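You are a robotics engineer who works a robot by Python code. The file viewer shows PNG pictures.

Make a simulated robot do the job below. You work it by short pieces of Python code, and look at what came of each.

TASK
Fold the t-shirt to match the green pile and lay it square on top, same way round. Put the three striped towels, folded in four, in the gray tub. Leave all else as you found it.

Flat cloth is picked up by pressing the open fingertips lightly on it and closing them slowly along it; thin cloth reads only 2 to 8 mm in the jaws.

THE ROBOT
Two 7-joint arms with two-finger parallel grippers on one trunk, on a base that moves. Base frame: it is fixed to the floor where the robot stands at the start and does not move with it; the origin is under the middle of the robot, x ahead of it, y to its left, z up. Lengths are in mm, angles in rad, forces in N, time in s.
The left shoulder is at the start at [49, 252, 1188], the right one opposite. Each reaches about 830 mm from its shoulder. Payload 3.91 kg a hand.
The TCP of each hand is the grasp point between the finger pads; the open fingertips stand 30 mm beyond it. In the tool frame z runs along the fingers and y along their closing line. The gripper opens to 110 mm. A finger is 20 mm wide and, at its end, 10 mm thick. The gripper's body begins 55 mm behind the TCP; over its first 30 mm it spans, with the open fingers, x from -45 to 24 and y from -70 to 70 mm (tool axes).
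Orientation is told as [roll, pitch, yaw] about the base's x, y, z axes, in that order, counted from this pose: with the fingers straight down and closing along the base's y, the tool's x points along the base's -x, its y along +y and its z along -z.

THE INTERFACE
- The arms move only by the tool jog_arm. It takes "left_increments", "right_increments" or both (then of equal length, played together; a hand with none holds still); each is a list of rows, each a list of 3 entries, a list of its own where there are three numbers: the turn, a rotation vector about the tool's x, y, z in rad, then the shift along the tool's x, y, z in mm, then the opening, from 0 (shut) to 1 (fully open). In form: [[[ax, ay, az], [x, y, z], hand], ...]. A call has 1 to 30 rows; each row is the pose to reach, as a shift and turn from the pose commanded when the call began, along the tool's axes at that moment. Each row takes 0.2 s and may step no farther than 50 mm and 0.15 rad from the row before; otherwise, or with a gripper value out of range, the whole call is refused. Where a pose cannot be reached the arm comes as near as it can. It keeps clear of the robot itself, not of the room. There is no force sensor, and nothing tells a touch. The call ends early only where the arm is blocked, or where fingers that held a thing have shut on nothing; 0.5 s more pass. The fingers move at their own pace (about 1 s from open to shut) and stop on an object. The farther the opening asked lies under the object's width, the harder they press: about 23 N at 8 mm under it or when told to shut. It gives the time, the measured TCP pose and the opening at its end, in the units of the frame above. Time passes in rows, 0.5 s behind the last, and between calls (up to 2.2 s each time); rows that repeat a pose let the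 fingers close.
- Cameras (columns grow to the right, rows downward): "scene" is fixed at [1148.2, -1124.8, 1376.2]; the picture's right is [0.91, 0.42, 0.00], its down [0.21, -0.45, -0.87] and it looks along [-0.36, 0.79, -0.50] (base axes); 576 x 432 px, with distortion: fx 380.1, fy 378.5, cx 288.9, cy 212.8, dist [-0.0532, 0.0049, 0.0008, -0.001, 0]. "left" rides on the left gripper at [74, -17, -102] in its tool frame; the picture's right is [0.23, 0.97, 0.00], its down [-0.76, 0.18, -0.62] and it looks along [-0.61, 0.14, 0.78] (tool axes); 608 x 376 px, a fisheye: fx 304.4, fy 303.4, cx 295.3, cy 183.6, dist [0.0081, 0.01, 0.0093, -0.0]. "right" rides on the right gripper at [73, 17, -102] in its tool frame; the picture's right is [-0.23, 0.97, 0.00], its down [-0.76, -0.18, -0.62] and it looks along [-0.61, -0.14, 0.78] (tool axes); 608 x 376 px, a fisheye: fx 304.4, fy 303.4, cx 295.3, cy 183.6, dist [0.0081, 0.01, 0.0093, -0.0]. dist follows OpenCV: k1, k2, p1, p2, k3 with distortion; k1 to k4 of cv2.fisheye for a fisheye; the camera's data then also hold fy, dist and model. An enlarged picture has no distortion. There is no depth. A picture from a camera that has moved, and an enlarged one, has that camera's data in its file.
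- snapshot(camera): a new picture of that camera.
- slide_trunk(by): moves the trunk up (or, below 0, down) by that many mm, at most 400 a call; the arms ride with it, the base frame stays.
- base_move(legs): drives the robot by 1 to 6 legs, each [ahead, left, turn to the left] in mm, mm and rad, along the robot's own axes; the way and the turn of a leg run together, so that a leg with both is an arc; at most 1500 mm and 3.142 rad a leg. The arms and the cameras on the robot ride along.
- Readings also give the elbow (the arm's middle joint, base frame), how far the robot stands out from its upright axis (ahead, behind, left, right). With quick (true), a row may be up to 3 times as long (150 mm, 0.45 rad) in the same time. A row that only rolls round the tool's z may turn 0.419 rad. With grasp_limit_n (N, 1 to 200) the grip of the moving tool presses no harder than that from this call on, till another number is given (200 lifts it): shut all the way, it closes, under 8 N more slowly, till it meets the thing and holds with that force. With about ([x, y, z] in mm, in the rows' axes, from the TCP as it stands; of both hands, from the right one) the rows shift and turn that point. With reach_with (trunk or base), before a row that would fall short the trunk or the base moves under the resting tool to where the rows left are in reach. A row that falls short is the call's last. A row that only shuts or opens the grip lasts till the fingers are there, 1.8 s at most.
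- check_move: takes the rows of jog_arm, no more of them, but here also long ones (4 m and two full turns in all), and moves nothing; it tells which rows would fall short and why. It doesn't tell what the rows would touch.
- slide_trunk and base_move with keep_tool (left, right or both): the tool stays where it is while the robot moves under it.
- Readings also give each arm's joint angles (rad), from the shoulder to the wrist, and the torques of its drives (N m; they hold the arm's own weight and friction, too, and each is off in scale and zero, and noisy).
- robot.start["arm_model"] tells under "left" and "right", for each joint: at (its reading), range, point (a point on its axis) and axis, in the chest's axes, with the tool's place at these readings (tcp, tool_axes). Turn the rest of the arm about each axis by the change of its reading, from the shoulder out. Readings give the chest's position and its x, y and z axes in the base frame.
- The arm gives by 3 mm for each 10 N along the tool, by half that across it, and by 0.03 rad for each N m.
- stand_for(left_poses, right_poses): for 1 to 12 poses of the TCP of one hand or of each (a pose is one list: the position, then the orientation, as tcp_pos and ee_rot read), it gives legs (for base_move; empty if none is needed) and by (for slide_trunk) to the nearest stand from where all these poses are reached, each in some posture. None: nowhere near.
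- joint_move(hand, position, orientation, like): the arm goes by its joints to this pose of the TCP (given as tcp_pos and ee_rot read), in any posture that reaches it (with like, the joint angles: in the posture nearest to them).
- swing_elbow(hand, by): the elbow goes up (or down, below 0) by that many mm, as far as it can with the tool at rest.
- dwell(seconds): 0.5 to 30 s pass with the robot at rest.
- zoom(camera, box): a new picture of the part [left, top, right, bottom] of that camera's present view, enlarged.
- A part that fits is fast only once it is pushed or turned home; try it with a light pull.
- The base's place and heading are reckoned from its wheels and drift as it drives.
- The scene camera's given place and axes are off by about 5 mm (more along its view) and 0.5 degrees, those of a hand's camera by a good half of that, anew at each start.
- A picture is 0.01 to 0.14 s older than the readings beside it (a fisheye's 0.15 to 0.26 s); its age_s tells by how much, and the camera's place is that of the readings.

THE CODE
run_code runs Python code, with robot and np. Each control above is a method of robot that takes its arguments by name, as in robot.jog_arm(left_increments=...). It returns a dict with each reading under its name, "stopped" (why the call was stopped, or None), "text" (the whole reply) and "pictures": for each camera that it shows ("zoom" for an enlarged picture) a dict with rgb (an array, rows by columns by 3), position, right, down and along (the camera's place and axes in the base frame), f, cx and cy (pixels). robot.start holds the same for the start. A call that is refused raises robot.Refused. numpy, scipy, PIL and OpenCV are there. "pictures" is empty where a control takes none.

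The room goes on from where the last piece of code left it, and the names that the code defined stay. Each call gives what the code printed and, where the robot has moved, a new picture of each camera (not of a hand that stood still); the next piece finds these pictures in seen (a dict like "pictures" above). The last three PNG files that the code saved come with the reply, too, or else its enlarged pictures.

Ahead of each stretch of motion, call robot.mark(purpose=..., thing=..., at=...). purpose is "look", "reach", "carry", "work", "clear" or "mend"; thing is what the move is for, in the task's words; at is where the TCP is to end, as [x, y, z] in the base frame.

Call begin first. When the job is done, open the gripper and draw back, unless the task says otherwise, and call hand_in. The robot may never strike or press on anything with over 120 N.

Request:
begin()

```text
The code runs in /workdir/runs/start0.
time_s: 0.0
left_tcp_pos: [382.0, 209.6, 1141.3]
left_ee_rot: [0.002, -0.002, 0.01]
left_gripper_width: 110.0
left_joint angles: [2.353, 0.883, -1.574, 2.124, 1.957, -1.698, 1.274]
left_joint torques: [12.56, -1.78, 7.71, -3.63, 0.06, -0.02, 0.01]
left_elbow: [264.0, 490.1, 1281.0]
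right_tcp_pos: [265.7, -134.4, 1228.8]
right_ee_rot: [-0.005, 0.007, 0.002]
right_gripper_width: 110.0
right_joint angles: [2.615, 0.675, -1.417, 2.218, -0.791, 1.684, -1.511]
right_joint torques: [9.46, -1.23, 5.0, -5.17, -0.03, -0.05, -0.14]
right_elbow: [263.9, -436.9, 1365.0]
trunk travel left (down, up): [-446.0, 68.0]
robot x, y, heading: [0.2, -1.3, -0.001]
stands out: [430.0, 280.0, 550.0, 500.0]
chest position: [30.4, 0.0, 1194.8]
chest axes: [[0.932, 0.0, -0.3624], [0.0, 1.0, 0.0], [0.3624, 0.0, 0.932]]
at 0 s; pictures: scene, right, left
```

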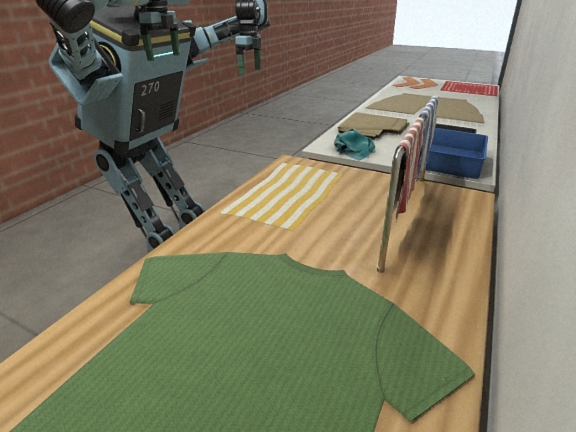

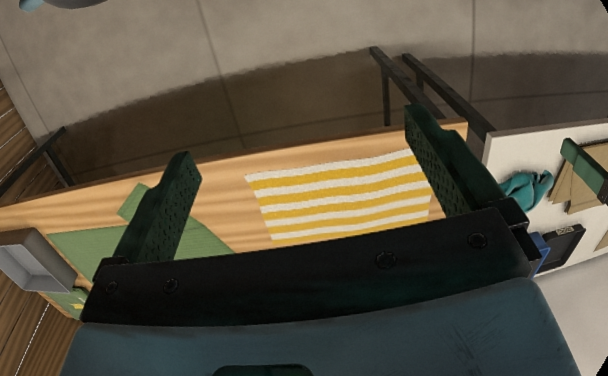

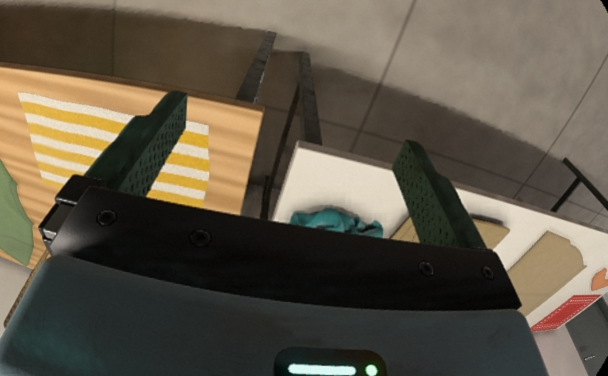

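```python
import json, cv2
from PIL import Image
s=robot.start
print(s.keys())
for k,v in s.items():
    if k not in('pictures','text'): print(k, v)
for c,p in s['pictures'].items():
    print(c,{k:v for k,v in p.items() if k!='rgb'})
print(s['text'])
for c in ['scene','right','left']:
    im=Image.fromarray(s['pictures'][c]['rgb']); im.resize((im.width*2,im.height*2),Image.LANCZOS).save(f's_{c}.png')
```

```text
dict_keys(['stopped', 'text', 'time_s', 'left_tcp_pos', 'left_ee_rot', 'left_gripper_width', 'left_joint angles', 'left_joint torques', 'left_elbow', 'right_tcp_pos', 'right_ee_rot', 'right_gripper_width', 'right_joint angles', 'right_joint torques', 'right_elbow', 'trunk travel left (down, up)', 'robot x, y, heading', 'stands out', 'chest position', 'chest axes', 'pictures', 'arm_model'])
stopped None
time_s 0.0
left_tcp_pos [382.0, 209.6, 1141.3]
left_ee_rot [0.002, -0.002, 0.01]
left_gripper_width 110.0
left_joint angles [2.353, 0.883, -1.574, 2.124, 1.957, -1.698, 1.274]
left_joint torques [12.56, -1.78, 7.71, -3.63, 0.06, -0.02, 0.01]
left_elbow [264.0, 490.1, 1281.0]
right_tcp_pos [265.7, -134.4, 1228.8]
right_ee_rot [-0.005, 0.007, 0.002]
right_gripper_width 110.0
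right_joint angles [2.615, 0.675, -1.417, 2.218, -0.791, 1.684, -1.511]
right_joint torques [9.46, -1.23, 5.0, -5.17, -0.03, -0.05, -0.14]
right_elbow [263.9, -436.9, 1365.0]
trunk travel left (down, up) [-446.0, 68.0]
robot x, y, heading [0.2, -1.3, -0.001]
stands out [430.0, 280.0, 550.0, 500.0]
chest position [30.4, 0.0, 1194.8]
chest axes [[0.932, 0.0, -0.3624], [0.0, 1.0, 0.0], [0.3624, 0.0, 0.932]]
arm_model {'left': {'at': [2.3527, 0.88383, -1.57446, 2.12476, 1.95704, -1.69803, 1.27496], 'range': [[-1.15192, 2.96706], [-0.40143, 2.56563], [-2.56563, 2.56563], [0.03491, 2.51327], [-2.86234, 2.86234], [-2.00713, 2.00713], [-3.00197, 3.00197]], 'point': [[20.0, 182.0, 0.0], [20.0, 252.0, 0.0], [64.9, 329.2, 44.6], [186.3, 490.3, 165.0], [229.3, 407.0, 207.1], [277.8, 209.3, 254.3], [297.8, 209.4, 203.1]], 'axis': [[0.0, -1.0, 0.0], [-0.7046, 0.0, 0.7096], [-0.4501, -0.7731, -0.4469], [0.7026, 0.0023, -0.7116], [-0.2319, 0.9461, -0.2259], [-0.8879, -0.3008, -0.3481], [-0.3647, -0.0012, 0.9311]], 'slides': [False, False, False, False, False, False, False], 'tcp': [347.1, 209.6, 77.4], 'tool_axes': [[-0.9311, -0.0096, -0.3647], [-0.0094, 1.0, -0.0024], [0.3647, 0.0012, -0.9311]]}, 'right': {'at': [2.6152, 0.67614, -1.41738, 2.21884, -0.79133, 1.68512, -1.51198], 'range': [[-1.15192, 2.96706], [-0.40143, 2.56563], [-2.56563, 2.56563], [0.03491, 2.51327], [-2.86234, 2.86234], [-2.00713, 2.00713], [-3.00197, 3.00197]], 'point': [[20.0, -182.0, 0.0], [20.0, -252.0, 0.0], [59.1, -314.5, 67.3], [155.8, -437.2, 242.8], [159.1, -340.6, 277.9], [139.4, -133.3, 294.7], [159.0, -133.6, 243.3]], 'axis': [[0.0, -1.0, 0.0], [0.8646, 0.0, -0.5024], [0.3918, -0.6258, 0.6744], [-0.9025, -0.1192, 0.4138], [-0.0942, 0.9923, 0.0806], [-0.9333, -0.0598, -0.3542], [0.3551, -0.0053, -0.9348]],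 'slides': [False, False, False, False, False, False, False], 'tcp': [206.9, -134.4, 117.1], 'tool_axes': [[-0.9348, -0.001, -0.3551], [0.001, 1.0, -0.0053], [0.3551, -0.0053, -0.9348]]}}
scene {'position': array([ 1148.2, -1124.8,  1376.2]), 'right': array([0.9083, 0.4184, 0.    ]), 'down': array([ 0.2095, -0.4548, -0.8656]), 'along': array([-0.3622,  0.7862, -0.5007]), 'f': 380.1, 'cx': 288.9, 'cy': 212.8, 'fy': 378.5, 'dist': array([-0.0532,  0.0049,  0.0008, -0.001 ,  0.    ]), 'model': 'radial', 'age_s': 0.121}
right {'position': array([ 192.5, -116.8, 1332.8]), 'right': array([ 0.2278,  0.9736, -0.0072]), 'down': array([ 0.7667, -0.1748,  0.6178]), 'along': array([ 0.6003, -0.1463, -0.7863]), 'f': 304.4, 'cx': 295.3, 'cy': 183.6, 'fy': 303.4, 'dist': array([ 0.0081,  0.01  ,  0.0093, -0.    ]), 'model': 'fisheye', 'age_s': 0.185}
left {'position': array([ 307.7,  191.8, 1243.5]), 'right': array([-2.35e-01,  9.72e-01,  8.00e-04]), 'down': array([0.759 , 0.1831, 0.6249]), 'along': array([ 0.6073,  0.1475, -0.7807]), 'f': 304.4, 'cx': 295.3, 'cy': 183.6, 'fy': 303.4, 'dist': array([ 0.0081,  0.01  ,  0.0093, -0.    ]), 'model': 'fisheye', 'age_s': 0.215}
time_s: 0.0
left_tcp_pos: [382.0, 209.6, 1141.3]
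left_ee_rot: [0.002, -0.002, 0.01]
left_gripper_width: 110.0
left_joint angles: [2.353, 0.883, -1.574, 2.124, 1.957, -1.698, 1.274]
left_joint torques: [12.56, -1.78, 7.71, -3.63, 0.06, -0.02, 0.01]
left_elbow: [264.0, 490.1, 1281.0]
right_tcp_pos: [265.7, -134.4, 1228.8]
right_ee_rot: [-0.005, 0.007, 0.002]
right_gripper_width: 110.0
right_joint angles: [2.615, 0.675, -1.417, 2.218, -0.791, 1.684, -1.511]
right_joint torques: [9.46, -1.23, 5.0, -5.17, -0.03, -0.05, -0.14]
right_elbow: [263.9, -436.9, 1365.0]
trunk travel left (down, up): [-446.0, 68.0]
robot x, y, heading: [0.2, -1.3, -0.001]
stands out: [430.0, 280.0, 550.0, 500.0]
chest position: [30.4, 0.0, 1194.8]
chest axes: [[0.932, 0.0, -0.3624], [0.0, 1.0, 0.0], [0.3624, 0.0, 0.932]]
at 0 s; pictures: s_scene.png, s_right.png, s_left.png
```

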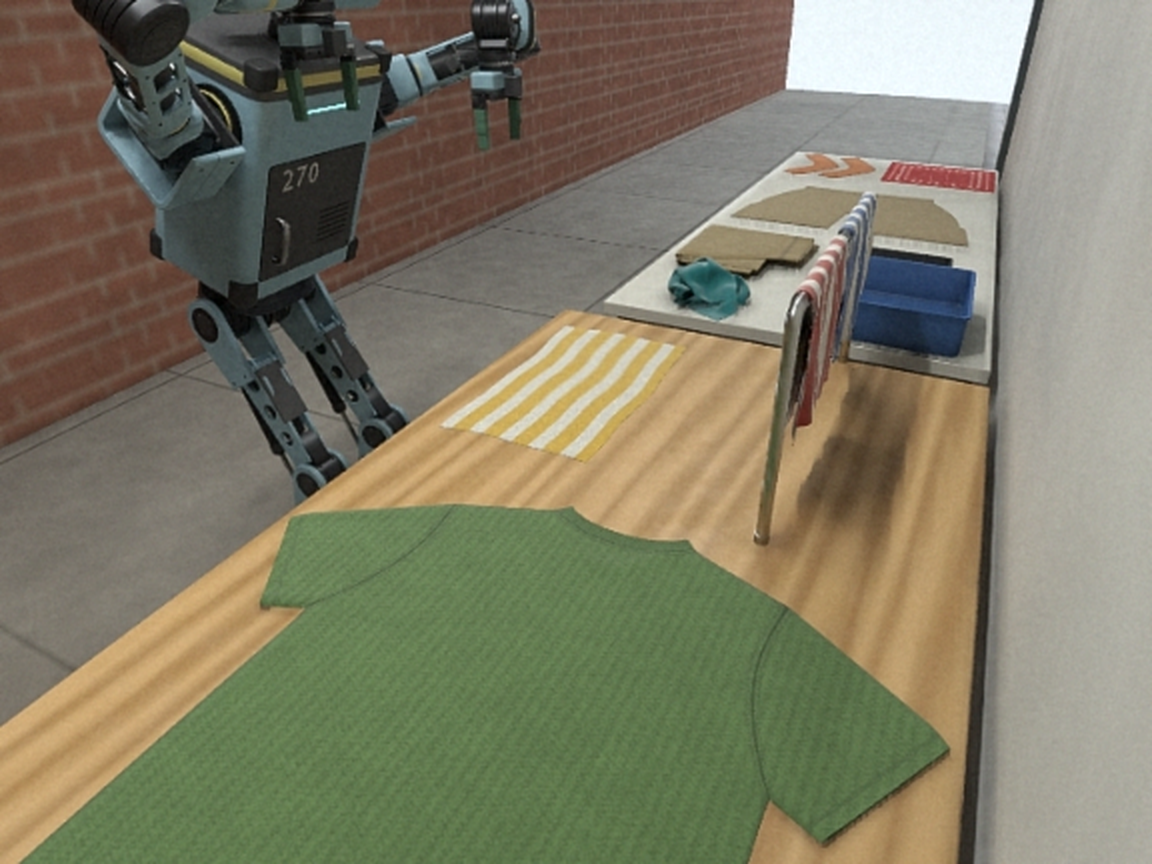

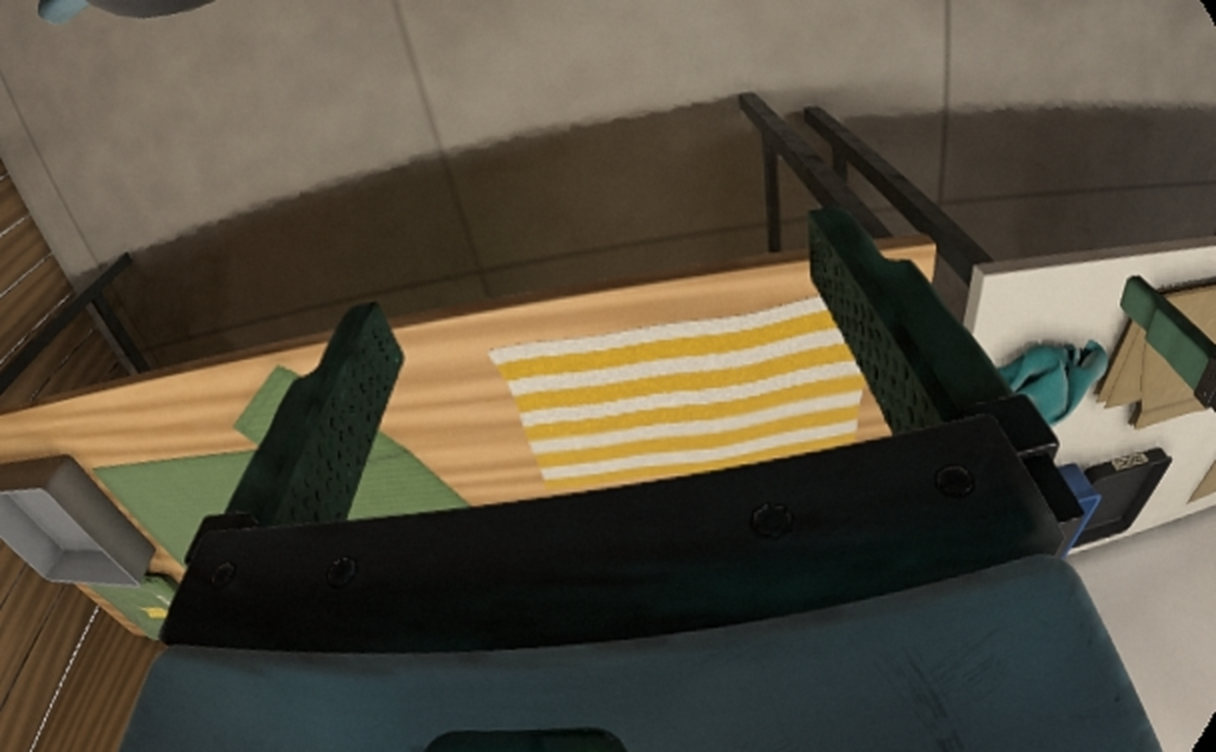

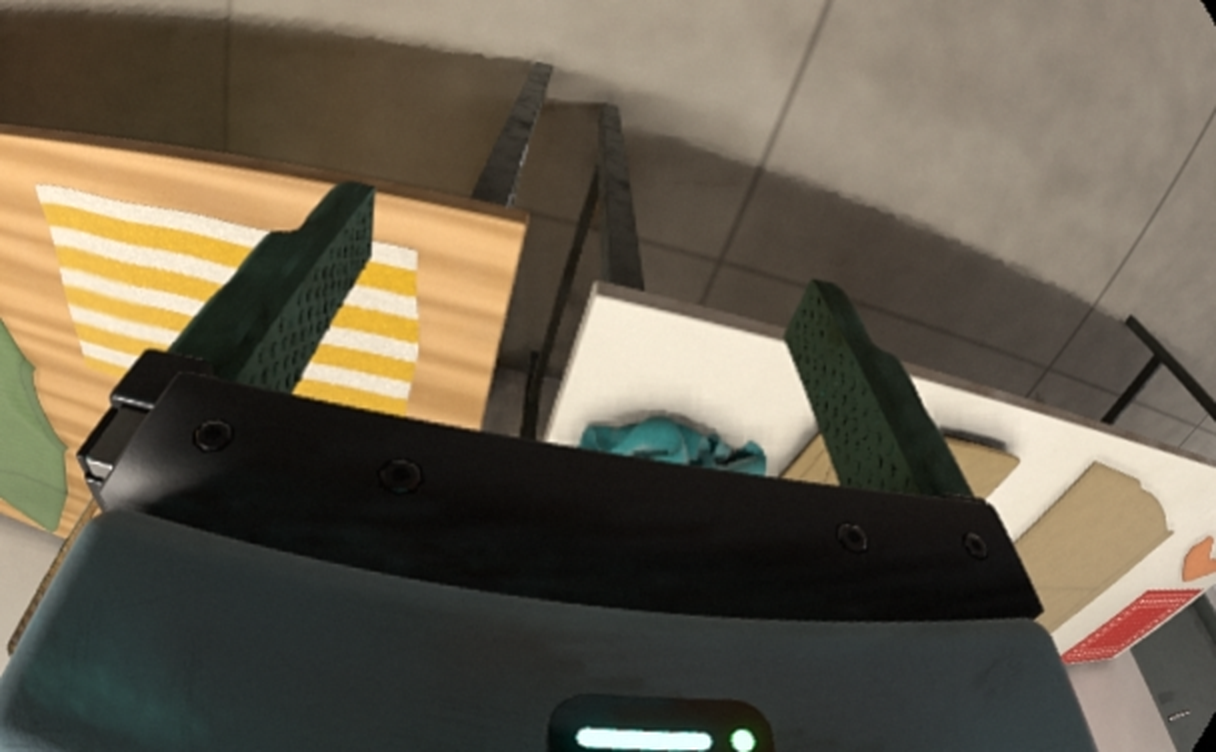

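```python
from scipy.spatial.transform import Rotation as Rot
def K_of(p): return np.array([[p['f'],0,p['cx']],[0,p.get('fy',p['f']),p['cy']],[0,0,1.]])
def Rc(p): return np.array([p['right'],p['down'],p['along']],float)
def ray(p,uv):
    uv=np.array(uv,float).reshape(-1,1,2); m=p.get('model')
    if m=='fisheye':
        d=np.array(p['dist'],float); K=K_of(p)
        x=(uv[:,0,0]-K[0,2])/K[0,0]; y=(uv[:,0,1]-K[1,2])/K[1,1]
        td=np.hypot(x,y); t=td.copy()
        for _ in range(20):
            f=t*(1+d[0]*t**2+d[1]*t**4+d[2]*t**6+d[3]*t**8)-td
            t-=f/(1+3*d[0]*t**2+5*d[1]*t**4+7*d[2]*t**6+9*d[3]*t**8)
        s_=np.sin(t)/np.maximum(td,1e-9)
        v=np.c_[x*s_,y*s_,np.cos(t)]
    else:
        d=np.array(p['dist'],float) if p.get('dist') is not None and m else np.zeros(5)
        n=cv2.undistortPoints(uv,K_of(p),d).reshape(-1,2); v=np.c_[n,np.ones(len(n))]
    v=v@Rc(p); return v/np.linalg.norm(v,axis=1,keepdims=True)
def proj(p,P):
    P=np.array(P,float).reshape(-1,3); c=(P-p['position'])@Rc(p).T; K=K_of(p); m=p.get('model')
    if m=='fisheye':
        d=p['dist']; r=np.hypot(c[:,0],c[:,1]); t=np.arctan2(r,c[:,2])
        td=t*(1+d[0]*t**2+d[1]*t**4+d[2]*t**6+d[3]*t**8); s_=td/np.maximum(r,1e-9)
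        x=c[:,0]*s_; y=c[:,1]*s_
    else:
        z=np.where(c[:,2]>1e-6,c[:,2],np.nan)
        x=c[:,0]/z; y=c[:,1]/z
        if m and p.get('dist') is not None:
            k1,k2,p1,p2,k3=p['dist']; r2=x*x+y*y; f=1+k1*r2+k2*r2**2+k3*r2**3
            x,y=x*f+2*p1*x*y+p2*(r2+2*x*x), y*f+p1*(r2+2*y*y)+2*p2*x*y
    return np.c_[K[0,0]*x+K[0,2],K[1,1]*y+K[1,2]]
def onz(p,uv,z):
    v=ray(p,uv); o=np.array(p['position']); t=(z-o[2])/v[:,2]; return o+v*t[:,None]
def tri(obs):
    A=np.zeros((3,3));b=np.zeros(3)
    for p,uv in obs:
        v=ray(p,uv)[0]; M=np.eye(3)-np.outer(v,v); A+=M;b+=M@p['position']
    X=np.linalg.solve(A,b)
    return X.round(1),[np.round(proj(p,X)[0]-uv,1) for p,uv in obs]
def ortho(p,z,x0,x1,y0,y1,sc=1.0,name=None,grid=100):
    # top view: up = +x, left = +y
    xs=np.arange(x1,x0,-1/sc); ys=np.arange(y1,y0,-1/sc)
    X,Y=np.meshgrid(xs,ys,indexing='ij')
    uv=proj(p,np.c_[X.ravel(),Y.ravel(),np.full(X.size,z)]).reshape(X.shape+(2,))
    uv=np.nan_to_num(uv,nan=-10).astype(np.float32)
    im=cv2.remap(p['rgb'],uv[...,0],uv[...,1],cv2.INTER_CUBIC)
    if grid:
        ov=im.copy()
        for x in range(int(np.ceil(x0/grid))*grid,int(x1),grid):
            r=int(round((x1-x)*sc)); cv2.line(ov,(0,r),(im.shape[1],r),(0,255,255),1); cv2.putText(im,str(x),(2,r-2),0,0.45,(255,255,255),1); cv2.putText(ov,str(x),(2,r-2),0,0.45,(255,255,255),1)
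        for y in range(int(np.ceil(y0/grid))*grid,int(y1),grid):
            c=int(round((y1-y)*sc)); cv2.line(ov,(c,0),(c,im.shape[0]),(0,255,255),1); cv2.putText(im,str(y),(c+2,12),0,0.45,(255,255,255),1);cv2.putText(ov,str(y),(c+2,12),0,0.45,(255,255,255),1)
        im=cv2.addWeighted(ov,0.4,im,0.6,0)
    if name: Image.fromarray(im).save(name)
    return im
def big(p,name,k=2):
    im=Image.fromarray(p['rgb']); im.resize((im.width*k,im.height*k),Image.LANCZOS).save(name)
P0=s['pictures']
h=lambda u,v:np.array([u/2-.25,v/2-.25])
print(tri([(P0['scene'],h(442,426)),(P0['right'],h(489,350)),(P0['left'],h(36,185))]))
print(tri([(P0['scene'],h(567,326)),(P0['left'],h(417,251))]))
print(tri([(P0['scene'],h(569,310)),(P0['left'],h(526,221)),(P0['right'],h(935,245))]))
print(tri([(P0['scene'],h(290,517)),(P0['right'],h(278,365))]))
print(tri([(P0['scene'],h(261,605)),(P0['right'],h(234,427))]))
z=robot.zoom(camera='right',box=[0,200,140,340]); print({k:v for k,v in z['pictures']['zoom'].items() if k!='rgb'}, z['pictures']['zoom']['rgb'].shape)
ZR=z['pictures']['zoom']
z=robot.zoom(camera='scene',box=[330,80,500,280]); ZS=z['pictures']['zoom']
```

```text
(array([ 550.7, -314.5,  803.5]), [array([0.3, 0.7]), array([2.1, 0.7]), array([-2.1, -1.6])])
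(array([557.8, 106.3, 810.9]), [array([ 0.2, -0.1]), array([-0.2, -0.4])])
(array([519.6, 186.2, 803.2]), [array([-0.9,  1.3]), array([-2.5,  0.8]), array([3.6, 0.7])])
(array([ 505.6, -584.7,  805.4]), [array([ 1. , -0.1]), array([-0.9, -0.3])])
(array([ 587.4, -719.1,  804.4]), [array([ 0.6, -0. ]), array([-0.4, -0.1])])
{'position': array([ 192.5, -116.8, 1332.8]), 'right': array([ 0.2278,  0.9736, -0.0072]), 'down': array([ 0.7667, -0.1748,  0.6178]), 'along': array([ 0.6003, -0.1463, -0.7863]), 'f': 594.8, 'cx': 939.7, 'cy': 36.5, 'age_s': 0.185} (608, 608, 3)
at 0 s; pictures: 002_zoom.png, 003_zoom.png
```

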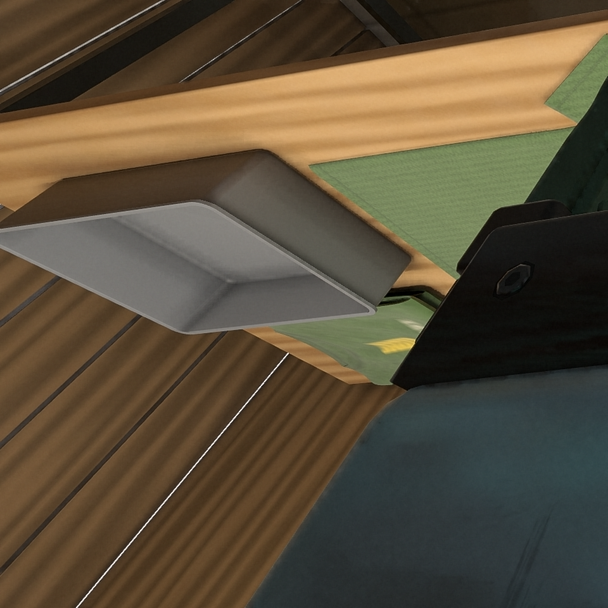

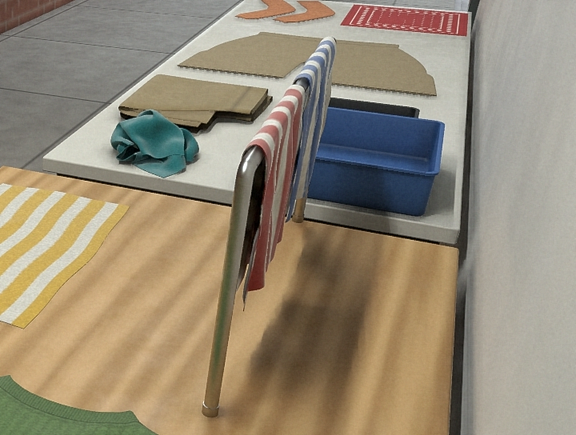

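```python
ZT=803
ortho(P0['scene'],ZT,400,1300,-1300,300,0.8,'o1.png')
ortho(P0['right'],ZT,300,1400,-2200,300,0.55,'o2.png')
z=robot.zoom(camera='scene',box=[360,85,460,285]); ZS2=z['pictures']['zoom']; big(ZS2,'o3.png',2)
```

```text
at 0 s; pictures: o1.png, o2.png, o3.png
```

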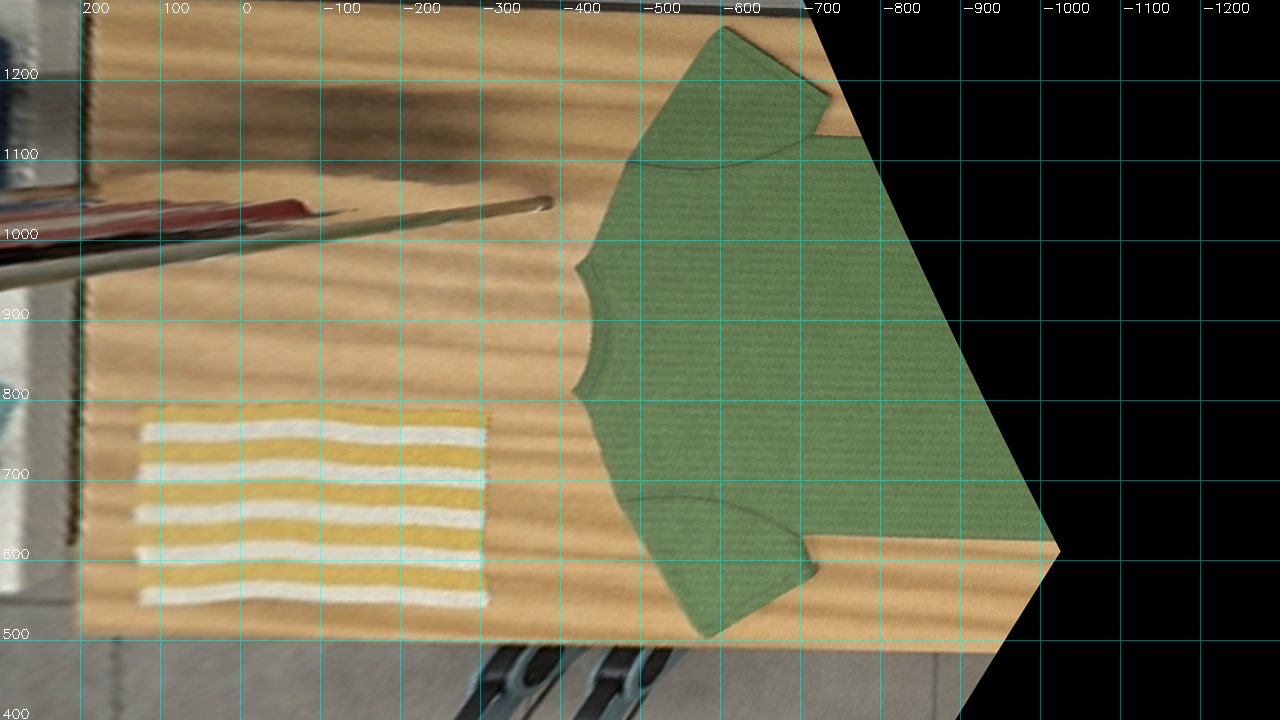

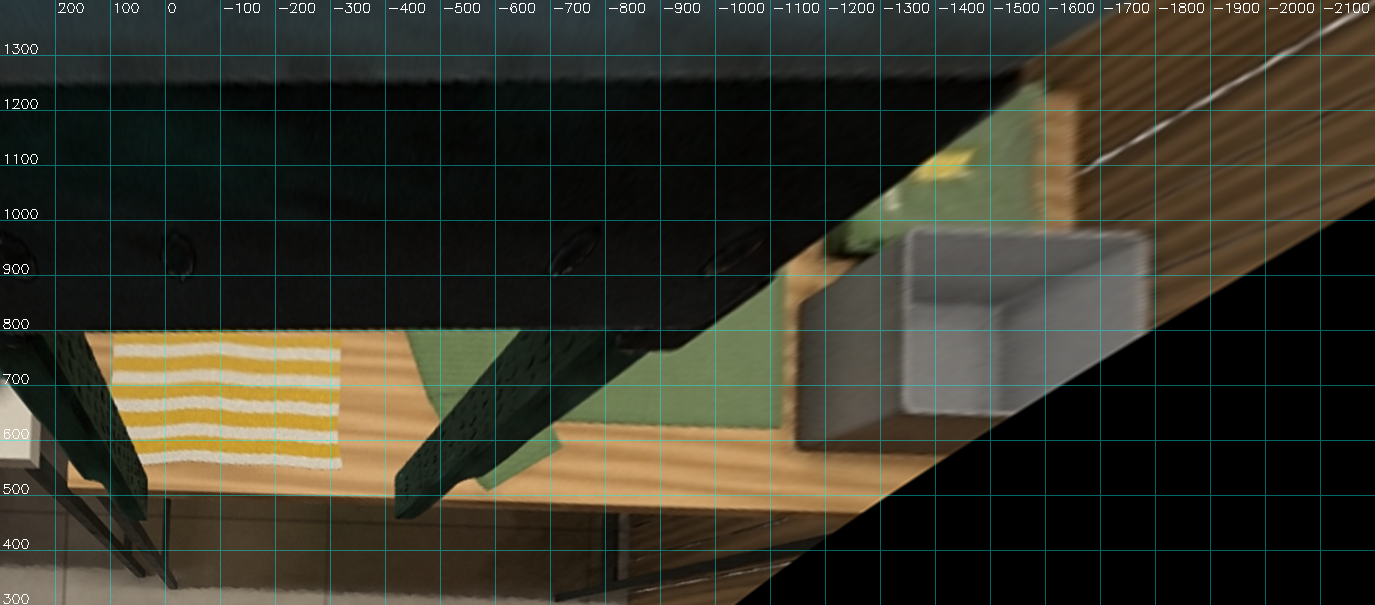

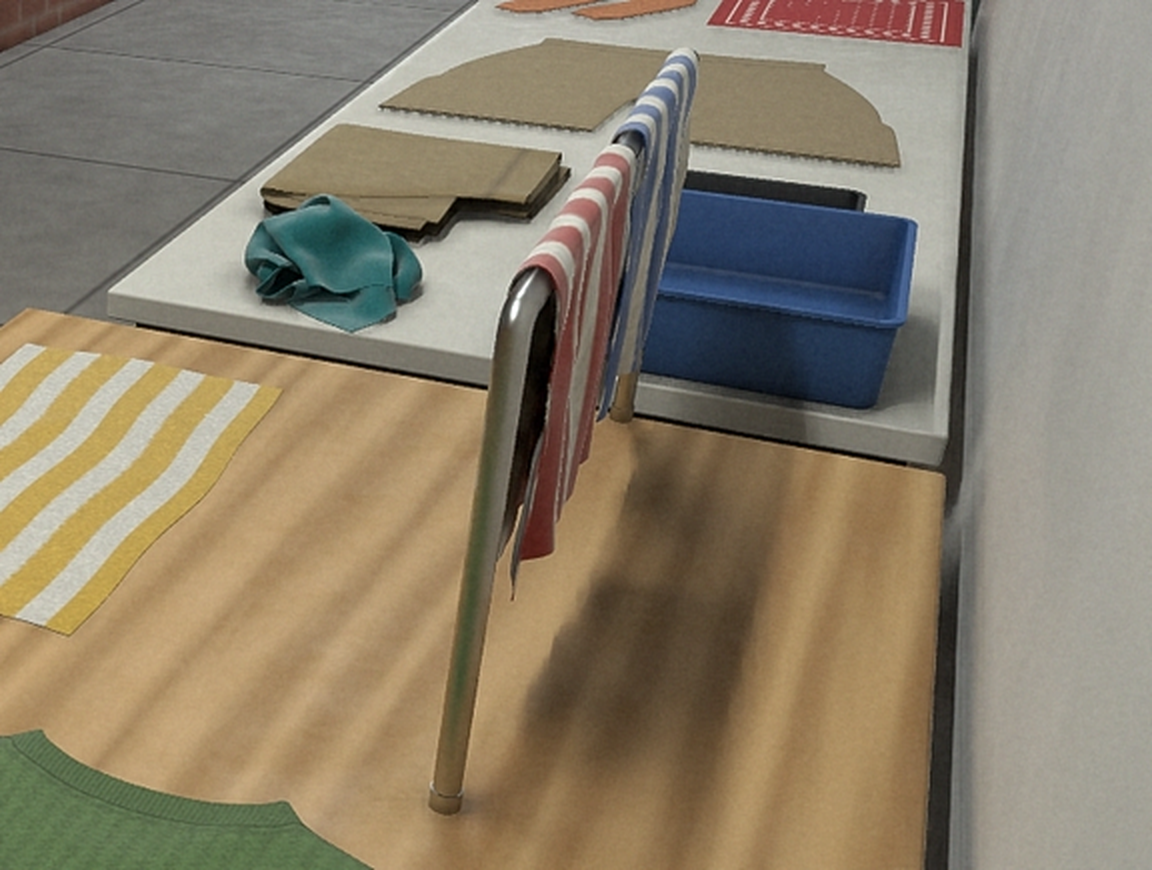

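```python
for x in [900,1000,1130,1250]:
    for pitch in [0,-0.5,-0.8]:
        try:
            r=robot.stand_for(left_poses=[[x,-500,830,0,pitch,0]],right_poses=[[x,-1080,830,0,pitch,0]])
            print(x,pitch,{k:v for k,v in r.items() if k not in('pictures',)} if r else r)
        except Exception as e: print(x,pitch,e)
z=robot.zoom(camera='scene',box=[30,0,290,260]); ZS3=z['pictures']['zoom']; big(ZS3,'o1.png',2)
z=robot.zoom(camera='right',box=[30,270,100,340]); ZR2=z['pictures']['zoom']; big(ZR2,'o2.png',1)
z=robot.zoom(camera='right',box=[0,0,200,200]); ZR3=z['pictures']['zoom']; big(ZR3,'o3.png',1)
```

```text
900 0 {'stopped': None, 'text': 'legs: [[450.0, -525.0, 0.0]]\nby: -100.0', 'legs': [[450.0, -525.0, 0.0]], 'by': -100.0}
900 -0.5 {'stopped': None, 'text': 'legs: [[375.0, -450.0, 0.0]]\nby: -200.0', 'legs': [[375.0, -450.0, 0.0]], 'by': -200.0}
900 -0.8 {'stopped': None, 'text': 'legs: [[375.0, -450.0, 0.0]]\nby: -100.0', 'legs': [[375.0, -450.0, 0.0]], 'by': -100.0}
1000 0 {'stopped': None, 'text': 'legs: [[450.0, -675.0, 0.0]]\nby: -100.0', 'legs': [[450.0, -675.0, 0.0]], 'by': -100.0}
1000 -0.5 {'stopped': None, 'text': 'legs: [[450.0, -525.0, 0.0]]\nby: -100.0', 'legs': [[450.0, -525.0, 0.0]], 'by': -100.0}
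1000 -0.8 {'stopped': None, 'text': 'legs: [[450.0, -525.0, 0.0]]\nby: -100.0', 'legs': [[450.0, -525.0, 0.0]], 'by': -100.0}
1130 0 {'stopped': None, 'text': 'legs: None\nby: None', 'legs': None, 'by': None}
1130 -0.5 {'stopped': None, 'text': 'legs: [[450.0, -675.0, 0.0]]\nby: -100.0', 'legs': [[450.0, -675.0, 0.0]], 'by': -100.0}
1130 -0.8 {'stopped': None, 'text': 'legs: [[450.0, -675.0, 0.0]]\nby: -100.0', 'legs': [[450.0, -675.0, 0.0]], 'by': -100.0}
1250 0 {'stopped': None, 'text': 'legs: None\nby: None', 'legs': None, 'by': None}
1250 -0.5 {'stopped': None, 'text': 'legs: None\nby: None', 'legs': None, 'by': None}
1250 -0.8 {'stopped': None, 'text': 'legs: None\nby: None', 'legs': None, 'by': None}
at 0 s; pictures: scene, o1.png, o2.png, o3.png
```

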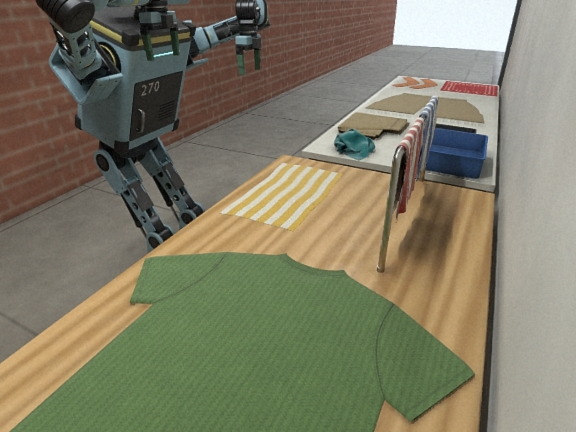

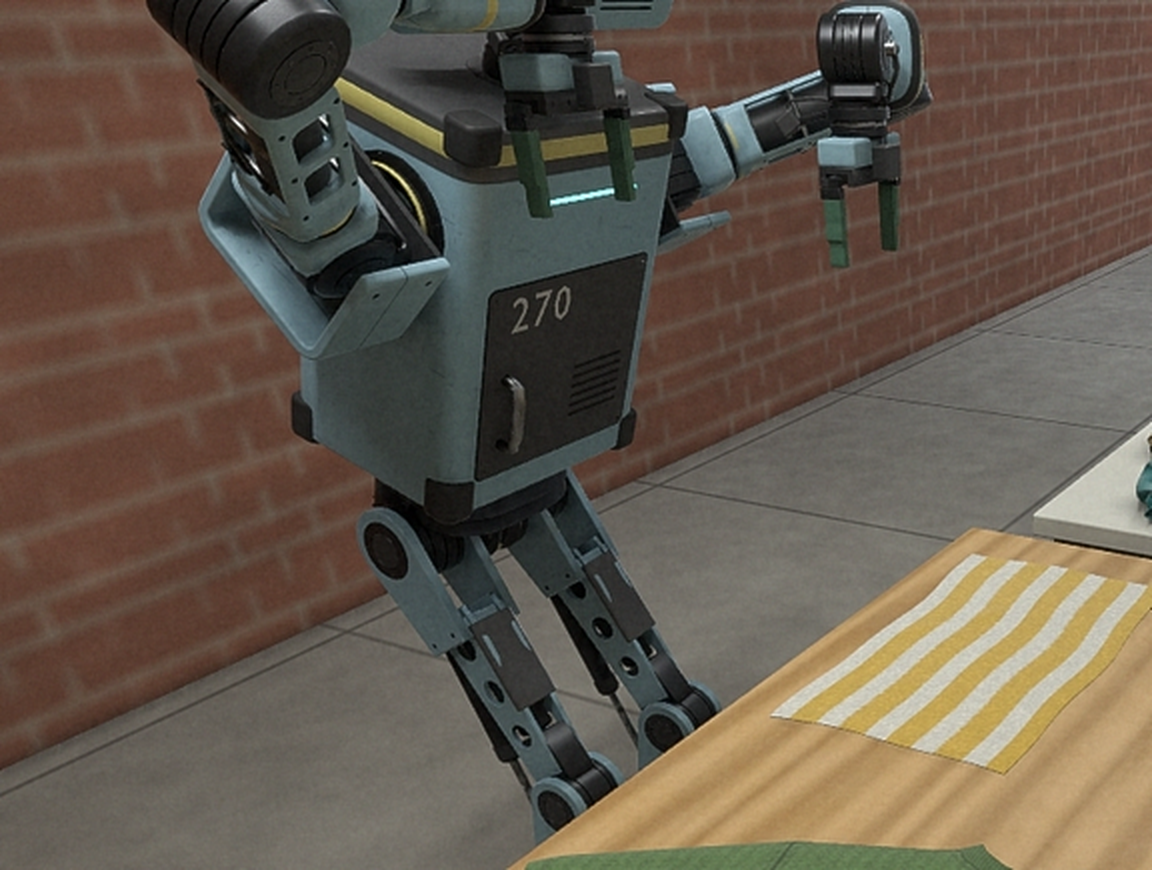

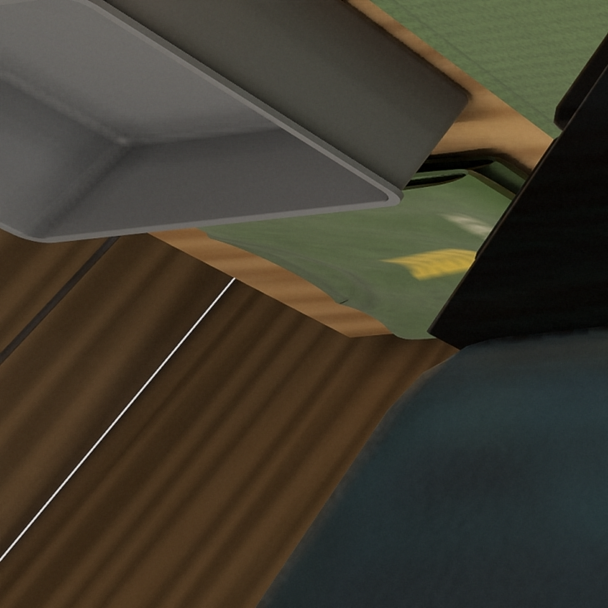

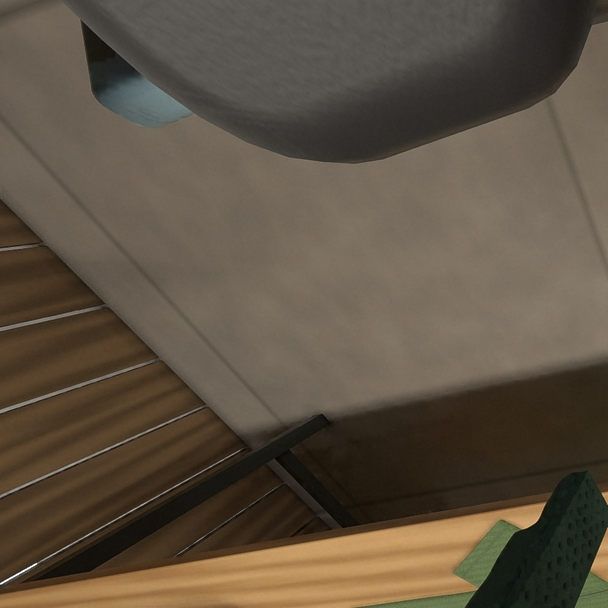

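```python
from scipy.optimize import least_squares
def sym(p,a,b):
    f=lambda v: np.r_[proj(p,[v[0],-v[1],v[2]])[0]-a, proj(p,[v[0],v[1],v[2]])[0]-b]
    r=least_squares(f,[0,100,800]); return r.x.round(0), r.fun.round(1)
print('chest bottom',sym(ZS3,h(455,520),h(630,447)))
print('chest top',sym(ZS3,h(478,130),h(680,100)))
print('knee',sym(ZS3,h(560,803),h(665,728)))
def ony(p,uv,y):
    v=ray(p,uv); o=np.array(p['position']); t=(y-o[1])/v[:,1]; return o+v*t[:,None]
def onx(p,uv,x):
    v=ray(p,uv); o=np.array(p['position']); t=(x-o[0])/v[:,0]; return o+v*t[:,None]
print('hip',ony(ZS3,h(385,548),-120),'knee',ony(ZS3,h(560,803),-120))
for x in [1000,1100,1150,1200,1250,1300,1400]:
  for pitch in [0,-0.5,-0.8]:
    r=robot.stand_for(right_poses=[[x,-250,830,0,pitch,0]]); print(x,pitch,r['legs'],r['by'])
# right wall and table leg
print(onz(ZR3,[[0,200],[250,450],[325,420]],0))
```

```text
chest bottom (array([  8., 157., 857.]), array([ 0.2,  0.5, -0.2, -0.5]))
chest top (array([ 161.,  157., 1281.]), array([-0.2, -2.3,  0.3,  2.7]))
knee (array([ 31., 113., 435.]), array([ 0.2,  0.3, -0.3, -0.4]))
hip [[-174.69720978 -120.          777.57111158]] knee [[  37.89273119 -120.          442.24617977]]
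1000 0 [[375.0, -150.0, 0.0], [0.0, 0.0, 0.262]] -100.0
1000 -0.5 [[375.0, -150.0, 0.0]] -100.0
1000 -0.8 [[300.0, -75.0, 0.0]] -100.0
1100 0 [[375.0, -150.0, 0.0], [0.0, 0.0, 1.047]] 0.0
1100 -0.5 [[375.0, -150.0, 0.0], [0.0, 0.0, 0.262]] -200.0
1100 -0.8 [[300.0, -75.0, 0.0], [0.0, 0.0, 0.262]] -200.0
1150 0 [[375.0, -150.0, 0.0], [0.0, 0.0, 1.047]] 0.0
1150 -0.5 [[375.0, -150.0, 0.0], [0.0, 0.0, 0.524]] -100.0
1150 -0.8 [[375.0, -150.0, 0.0], [0.0, 0.0, 0.262]] -200.0
1200 0 [[375.0, -150.0, 0.0], [0.0, 0.0, 1.047]] 0.0
1200 -0.5 [[375.0, -150.0, 0.0], [0.0, 0.0, 1.047]] 0.0
1200 -0.8 [[375.0, -150.0, 0.0], [0.0, 0.0, 0.524]] -100.0
1250 0 None None
1250 -0.5 [[375.0, -150.0, 0.0], [0.0, 0.0, 1.047]] 0.0
1250 -0.8 [[375.0, -150.0, 0.0], [0.0, 0.0, 1.047]] 0.0
1300 0 None None
1300 -0.5 None None
1300 -0.8 [[375.0, -150.0, 0.0], [0.0, 0.0, 1.047]] 0.0
1400 0 None None
1400 -0.5 None None
1400 -0.8 None None
[[ -160.18495847 -1920.24053873     0.        ]
 [  536.6855905  -1943.17837668     0.        ]
 [  502.06075721 -1609.7540904      0.        ]]
at 0 s; pictures: scene
```

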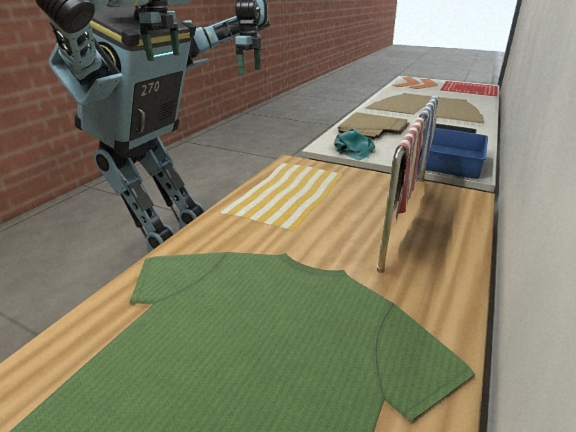

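```python
R0=np.diag([-1.,1,-1])
def RPY(r,p,y): return Rot.from_euler('xyz',[r,p,y]).as_matrix()@R0
def toRPY(R): return Rot.from_matrix(R@R0).as_euler('xyz')
def Rz(a): return Rot.from_euler('z',a).as_matrix()
def ORI(yaw=0,lean=0,az=0):
    # fingers down, turned by yaw, then leaned so that the tips point by 'lean' toward azimuth az
    ax=np.array([np.sin(az),-np.cos(az),0.])
    return Rot.from_rotvec(ax*lean).as_matrix()@RPY(0,0,yaw)
AM=s['arm_model']
def fk(hand,q):
    m=AM[hand]; R=np.eye(3); t=np.zeros(3); pts=[];axs=[]
    for i in range(7):
        a=R@np.array(m['axis'][i]); a/=np.linalg.norm(a); p=R@np.array(m['point'][i])+t
        pts.append(p);axs.append(a)
        Ri=Rot.from_rotvec(a*(q[i]-m['at'][i])).as_matrix()
        R=Ri@R; t=Ri@(t-p)+p
    return R@np.array(m['tcp'])+t, R@np.array(m['tool_axes']).T, np.array(pts), np.array(axs)
def ik(hand,p,R,chest,q0,it=60):
    cp,cR=chest; pl=cR.T@(np.array(p)-cp); Rl=cR.T@R
    rg=np.array(AM[hand]['range']); q=np.array(q0,float)
    for _ in range(it):
        t,Rt,pts,axs=fk(hand,q)
        e=np.r_[(pl-t)/200,Rot.from_matrix(Rl@Rt.T).as_rotvec()]
        if np.abs(e).max()<2e-3: break
        J=np.r_[np.cross(axs,t-pts).T/200,axs.T]
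        mar=np.minimum(q-rg[:,0],rg[:,1]-q); W=np.diag(np.clip(mar/0.4,0.03,1))
        dq=W@J.T@np.linalg.solve(J@W@J.T+0.003*np.eye(6),e)
        dq*=min(1,0.25/np.abs(dq).max()); q=np.clip(q+dq,rg[:,0]+0.01,rg[:,1]-0.01)
    return q,np.linalg.norm(e[:3])*200,np.linalg.norm(e[3:]),cR@pts[3]+cp
ST={'last':s}
CMD={'left':[np.array(s['left_tcp_pos']),RPY(0,0,0),1.0],'right':[np.array(s['right_tcp_pos']),RPY(0,0,0),1.0]}
def chest_now():
    r=ST['last']; return np.array(r['chest position']),np.array(r['chest axes']).T
def chest_at(x,y,th,dz=0):
    r=ST['last']; b=r['robot x, y, heading']; cp,cR=chest_now()
    Rr=Rz(th-b[2]); return Rr@(cp-[b[0],b[1],0])+[x,y,dz], Rr@cR
def meas(hand):
    r=ST['last']; return np.array(r[hand+'_tcp_pos']),RPY(*r[hand+'_ee_rot'])
def report(r):
    ST['last']=r
    if r['stopped']: print('STOPPED',r['stopped'])
    for hd in('left','right'):
        p,R=meas(hd); d=p-CMD[hd][0]; a=Rot.from_matrix(R@CMD[hd][1].T).as_rotvec()
        print(hd,p,'rpy',r[hd+'_ee_rot'],'w',r[hd+'_gripper_width'],'| off',d.round(1),a.round(3),'q',np.round(r[hd+'_joint angles'],2))
    print('t',r['time_s'],'base',r['robot x, y, heading'],'chest',r['chest position'],'pitch',round(float(np.arcsin(-r['chest axes'][0][2])),3))
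def resync(hd,rot=True):
    p,R=meas(hd); CMD[hd][0]=p
    if rot: CMD[hd][1]=R
def rows_of(hd,poses):
    p0,Rr,_=CMD[hd]
    return [[Rot.from_matrix(Rr.T@R).as_rotvec().tolist(),(Rr.T@(np.array(p,float)-p0)).tolist(),float(np.clip(g,0,1))] for p,R,g in poses]
from scipy.interpolate import PchipInterpolator, CubicSpline
def dense(hd,wps,start=None,N=400):
    # smooth path from the commanded pose through the waypoints (p,R,g); None keeps the last value
    st=start or CMD[hd]; P=[np.array(st[0],float)];Rs=[st[1]];G=[st[2]]
    for w in wps:
        w=list(w)+[None]*(3-len(w))
        P.append(P[-1] if w[0] is None else np.array(w[0],float)); Rs.append(Rs[-1] if w[1] is None else w[1]); G.append(G[-1] if w[2] is None else w[2])
    P=np.array(P)
    ang=np.array([Rot.from_matrix(Rs[i].T@Rs[i+1]).magnitude() for i in range(len(P)-1)])
    d=np.maximum(np.maximum(np.linalg.norm(np.diff(P,axis=0),axis=1),ang*250),1.0)
    u=np.r_[0,np.cumsum(d)]; uu=np.linspace(0,u[-1],N)
    Pp=PchipInterpolator(u,P)(uu) if len(P)>2 else np.array([np.interp(uu,u,P[:,i]) for i in range(3)]).T
    from scipy.spatial.transform import Slerp
    Rr=Slerp(u,Rot.from_matrix(np.array(Rs)))(np.clip(uu,0,u[-1]))
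    return Pp,Rr,np.interp(uu,u,G)
def plan(L=None,R=None,step=40,astep=0.13,n=None,ease=True,sL=None,sR=None):
    D={hd:dense(hd,w,st) for hd,w,st in(('left',L,sL),('right',R,sR)) if w}
    cum={}
    for hd,(P,Rr,G) in D.items():
        c=np.maximum(np.linalg.norm(np.diff(P,axis=0),axis=1)/step,(Rr[:-1].inv()*Rr[1:]).magnitude()/astep)+1e-9
        cum[hd]=np.r_[0,np.cumsum(c)]
    T=max(c[-1] for c in cum.values())
    if n is None: n=max(1,int(np.ceil(T+(1.0 if ease and T>1.5 else 0))))
    w=np.ones(n)
    if ease and n>=3: w[0]=w[-1]=0.5
    fr=np.cumsum(w)/w.sum(); out={}
    for hd,(P,Rr,G) in D.items():
        idx=np.interp(fr*cum[hd][-1],cum[hd],np.arange(len(P))); o=[]
        for t in idx:
            i=min(int(t),len(P)-2); f=t-i
            Ri=Rr[i]*Rot.from_rotvec((Rr[i].inv()*Rr[i+1]).as_rotvec()*f)
            o.append((P[i]*(1-f)+P[i+1]*f,Ri.as_matrix(),G[i]*(1-f)+G[i+1]*f))
        out[hd]=o
    return out
def check(pl):
    kw={hd+'_increments':rows_of(hd,o if len(o)<=30 else [o[int(round(i))] for i in np.linspace(0,len(o)-1,30)]) for hd,o in pl.items()}
    r=robot.check_move(**kw); print(r['text']); return r
def run(pl,quiet=False,**kw):
    n=len(next(iter(pl.values()))); k=int(np.ceil(n/30)); b=np.linspace(0,n,k+1).round().astype(int)
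    for i in range(k):
        r=robot.jog_arm(**{hd+'_increments':rows_of(hd,o[b[i]:b[i+1]]) for hd,o in pl.items()},**kw)
        for hd,o in pl.items(): CMD[hd]=list(o[b[i+1]-1])
        ST['last']=r
        if r['stopped']: print(r['text']); break
    if not quiet or r['stopped']: report(r)
    return r
def drive(x,y,th=0,**kw):
    b=ST['last']['robot x, y, heading']; d=Rz(-b[2])@np.array([x-b[0],y-b[1],0]); dt=th-b[2]
    if abs(dt)>1e-4:  # arc: way and turn run together
        a=np.sin(dt)/dt; c=(1-np.cos(dt))/dt; d[:2]=np.linalg.solve([[a,-c],[c,a]],d[:2])
    old={hd:meas(hd) for hd in CMD}
    r=robot.base_move(legs=[[float(d[0]),float(d[1]),float(dt)]],**kw); b2=r['robot x, y, heading']; ST['last']=r
    for hd in CMD:
        if kw.get('keep_tool') in(hd,'both'): continue
        Rr=Rz(b2[2]-b[2]); CMD[hd][0]=Rr@(CMD[hd][0]-[b[0],b[1],0])+[b2[0],b2[1],0]; CMD[hd][1]=Rr@CMD[hd][1]
    report(r); return r
def sim(hd,poses,chest,q0=None):
    q=np.array(q0 if q0 is not None else ST['last'][hd+'_joint angles']); rg=np.array(AM[hd]['range']); worst=0;mm=9
    for p,R,*_ in poses:
        q,ep,er,el=ik(hd,p,R,chest,q); worst=max(worst,ep+er*200); mm=min(mm,np.minimum(q-rg[:,0],rg[:,1]-q).min())
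    return round(worst,1),round(mm,2),q
for hd in CMD:
    t,Rt,pts,_=fk(hd,s[hd+'_joint angles']); cp,cR=chest_now(); print(cR@t+cp,toRPY(cR@Rt),cR@pts[3]+cp)
Y=ORI(-np.pi/2)
for bx in(280,330,370):
  for by in(-780,-850,-900):
    for dz in(0,):
        ch=chest_at(bx,by,0,dz); o=[]
        for hd,a,b_ in(('left',[530,-595,833],[975,-595,845]),('right',[640,-1095,833],[862,-1095,845])):
            st=[CMD[hd][0]+[bx,by,0],CMD[hd][1],1]
            pl=plan(**{hd[0].upper():[(np.array(a)+[0,0,150],Y),(a,),((np.array(a)+b_)/2+[0,0,130],),(b_,)],'s'+hd[0].upper():st},step=60,astep=.25)
            w,m,q=sim(hd,pl[hd],ch); o.append((w,m,q.round(1)))
        print(bx,by,dz,o)
```

```text
[ 382.14492348  209.34770273 1141.4483063 ] [ 0.00091489 -0.00317621  0.00847945] [ 263.97526349  490.10545058 1281.22101948]
[ 265.63213593 -133.86074509 1229.08349677] [-0.0041049   0.00827315  0.0005074 ] [ 263.7887565  -436.88412871 1364.72444877]
280 -780 0 [(np.float64(77.4), np.float64(0.01), array([ 1.7,  0.1, -1.7,  0.3,  1.6, -1.3, -1.3])), (np.float64(0.6), np.float64(0.2), array([ 1.9,  0.7, -2. ,  1.2, -1.5,  1.1, -1. ]))]
280 -850 0 [(np.float64(96.5), np.float64(0.01), array([ 1.7,  0. , -1.7,  0. ,  1.7, -1.3, -1.5])), (np.float64(0.5), np.float64(0.19), array([ 1.9,  0.5, -2. ,  1.3, -1.5,  1.1, -0.9]))]
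280 -900 0 [(np.float64(85.0), np.float64(0.01), array([ 1.7,  0.1, -1.7,  0.1,  1.7, -1.3, -1.6])), (np.float64(0.5), np.float64(0.21), array([ 1.9,  0.4, -2. ,  1.2, -1.4,  1.1, -0.8]))]
330 -780 0 [(np.float64(160.7), np.float64(0.01), array([ 1.8,  0.2, -1.8,  0.7,  1.6, -1.3, -1.1])), (np.float64(0.7), np.float64(0.04), array([ 1.9,  0.8, -2. ,  1.5, -1.5,  1.1, -0.9]))]
330 -850 0 [(np.float64(185.8), np.float64(0.01), array([ 1.7,  0.4, -1.7,  0.8,  1.6, -1.3, -1.2])), (np.float64(0.6), np.float64(0.02), array([ 2. ,  0.7, -2.1,  1.5, -1.5,  1.1, -0.7]))]
330 -900 0 [(np.float64(168.8), np.float64(0.01), array([ 1.8,  0.4, -1.8,  0.8,  1.7, -1.3, -1.3])), (np.float64(0.6), np.float64(0.04), array([ 2. ,  0.5, -2.1,  1.5, -1.5,  1.1, -0.6]))]
370 -780 0 [(np.float64(229.6), np.float64(0.01), array([ 1.8,  0.4, -1.8,  1.1,  1.6, -1.3, -0.9])), (np.float64(47.6), np.float64(0.01), array([ 2. ,  0.9, -2.1,  1.7, -1.6,  1.1, -0.8]))]
370 -850 0 [(np.float64(265.1), np.float64(0.01), array([ 1.8,  0.5, -1.7,  1.1,  1.5, -1.3, -1. ])), (np.float64(65.7), np.float64(0.01), array([ 2. ,  0.7, -2.1,  1.7, -1.6,  1.1, -0.6]))]
370 -900 0 [(np.float64(236.3), np.float64(0.01), array([ 1.8,  0.6, -1.9,  1.1,  1.7, -1.2, -1.1])), (np.float64(55.5), np.float64(0.01), array([ 2. ,  0.6, -2.2,  1.7, -1.5,  1. , -0.5]))]
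at 0 s; pictures: none, as the robot has not moved
```

```python
robot.mark(purpose='reach',thing='t-shirt',at=[622,-640,1141])
r=drive(240,-850,0)
print(r['text'])
```

```text
left [ 617.9 -629.6 1141.2] rpy [0.002, -0.001, 0.019] w 110.0 | off [-1.9 -1.4 -0.1] [ 0.002 -0.001  0.009] q [ 2.35  0.88 -1.57  2.12  1.96 -1.7   1.27]
right [ 504.7 -974.5 1228.7] rpy [-0.005, 0.009, 0.01] w 110.0 | off [-2.2 -1.2 -0.1] [-0.005  0.009  0.   ] q [ 2.62  0.68 -1.42  2.22 -0.79  1.68 -1.51]
t 7.8 base [240.1, -842.9, 0.009] chest [268.5, -842.3, 1194.9] pitch 0.371
time_s: 7.8
left_tcp_pos: [617.9, -629.6, 1141.2]
left_ee_rot: [0.002, -0.001, 0.019]
left_gripper_width: 110.0
left_joint angles: [2.353, 0.883, -1.574, 2.124, 1.957, -1.698, 1.274]
left_joint torques: [12.5, -1.31, 7.67, -3.25, 0.06, 0.02, 0.03]
left_elbow: [496.9, -349.0, 1280.8]
right_tcp_pos: [504.7, -974.5, 1228.7]
right_ee_rot: [-0.005, 0.009, 0.01]
right_gripper_width: 110.0
right_joint angles: [2.615, 0.677, -1.417, 2.218, -0.791, 1.684, -1.511]
right_joint torques: [9.7, -1.44, 4.98, -5.08, -0.05, -0.07, -0.13]
right_elbow: [504.9, -1277.1, 1365.0]
trunk travel left (down, up): [-446.0, 68.0]
robot x, y, heading: [240.1, -842.9, 0.009]
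stands out: [430.0, 280.0, 550.0, 500.0]
chest position: [268.5, -842.3, 1194.9]
chest axes: [[0.932, 0.0084, -0.3625], [-0.0089, 1.0, 0.0004], [0.3625, 0.0028, 0.932]]
at 8 s; pictures: scene, right, left
```

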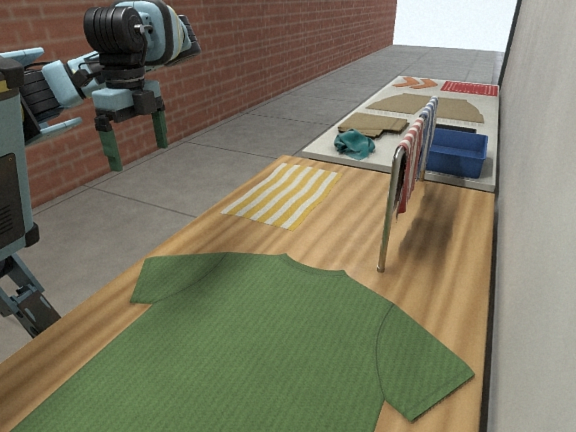

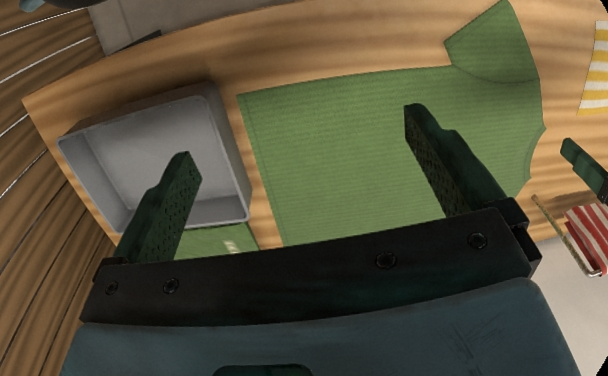

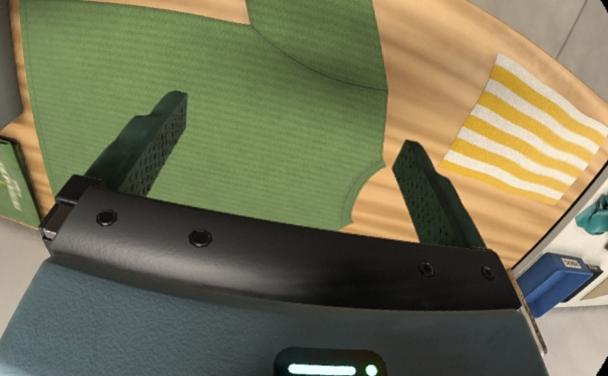

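```python
P1=dict(seen)
ortho(P1['right'],ZT,400,1300,-1700,-300,0.9,'o1.png')
ortho(P1['left'],ZT,400,1300,-1400,200,0.8,'o2.png')
z=robot.zoom(camera='right',box=[40,60,290,280]); Z1=z['pictures']['zoom']; big(Z1,'o3.png',2)
```

```text
at 8 s; pictures: o1.png, o2.png, o3.png
```

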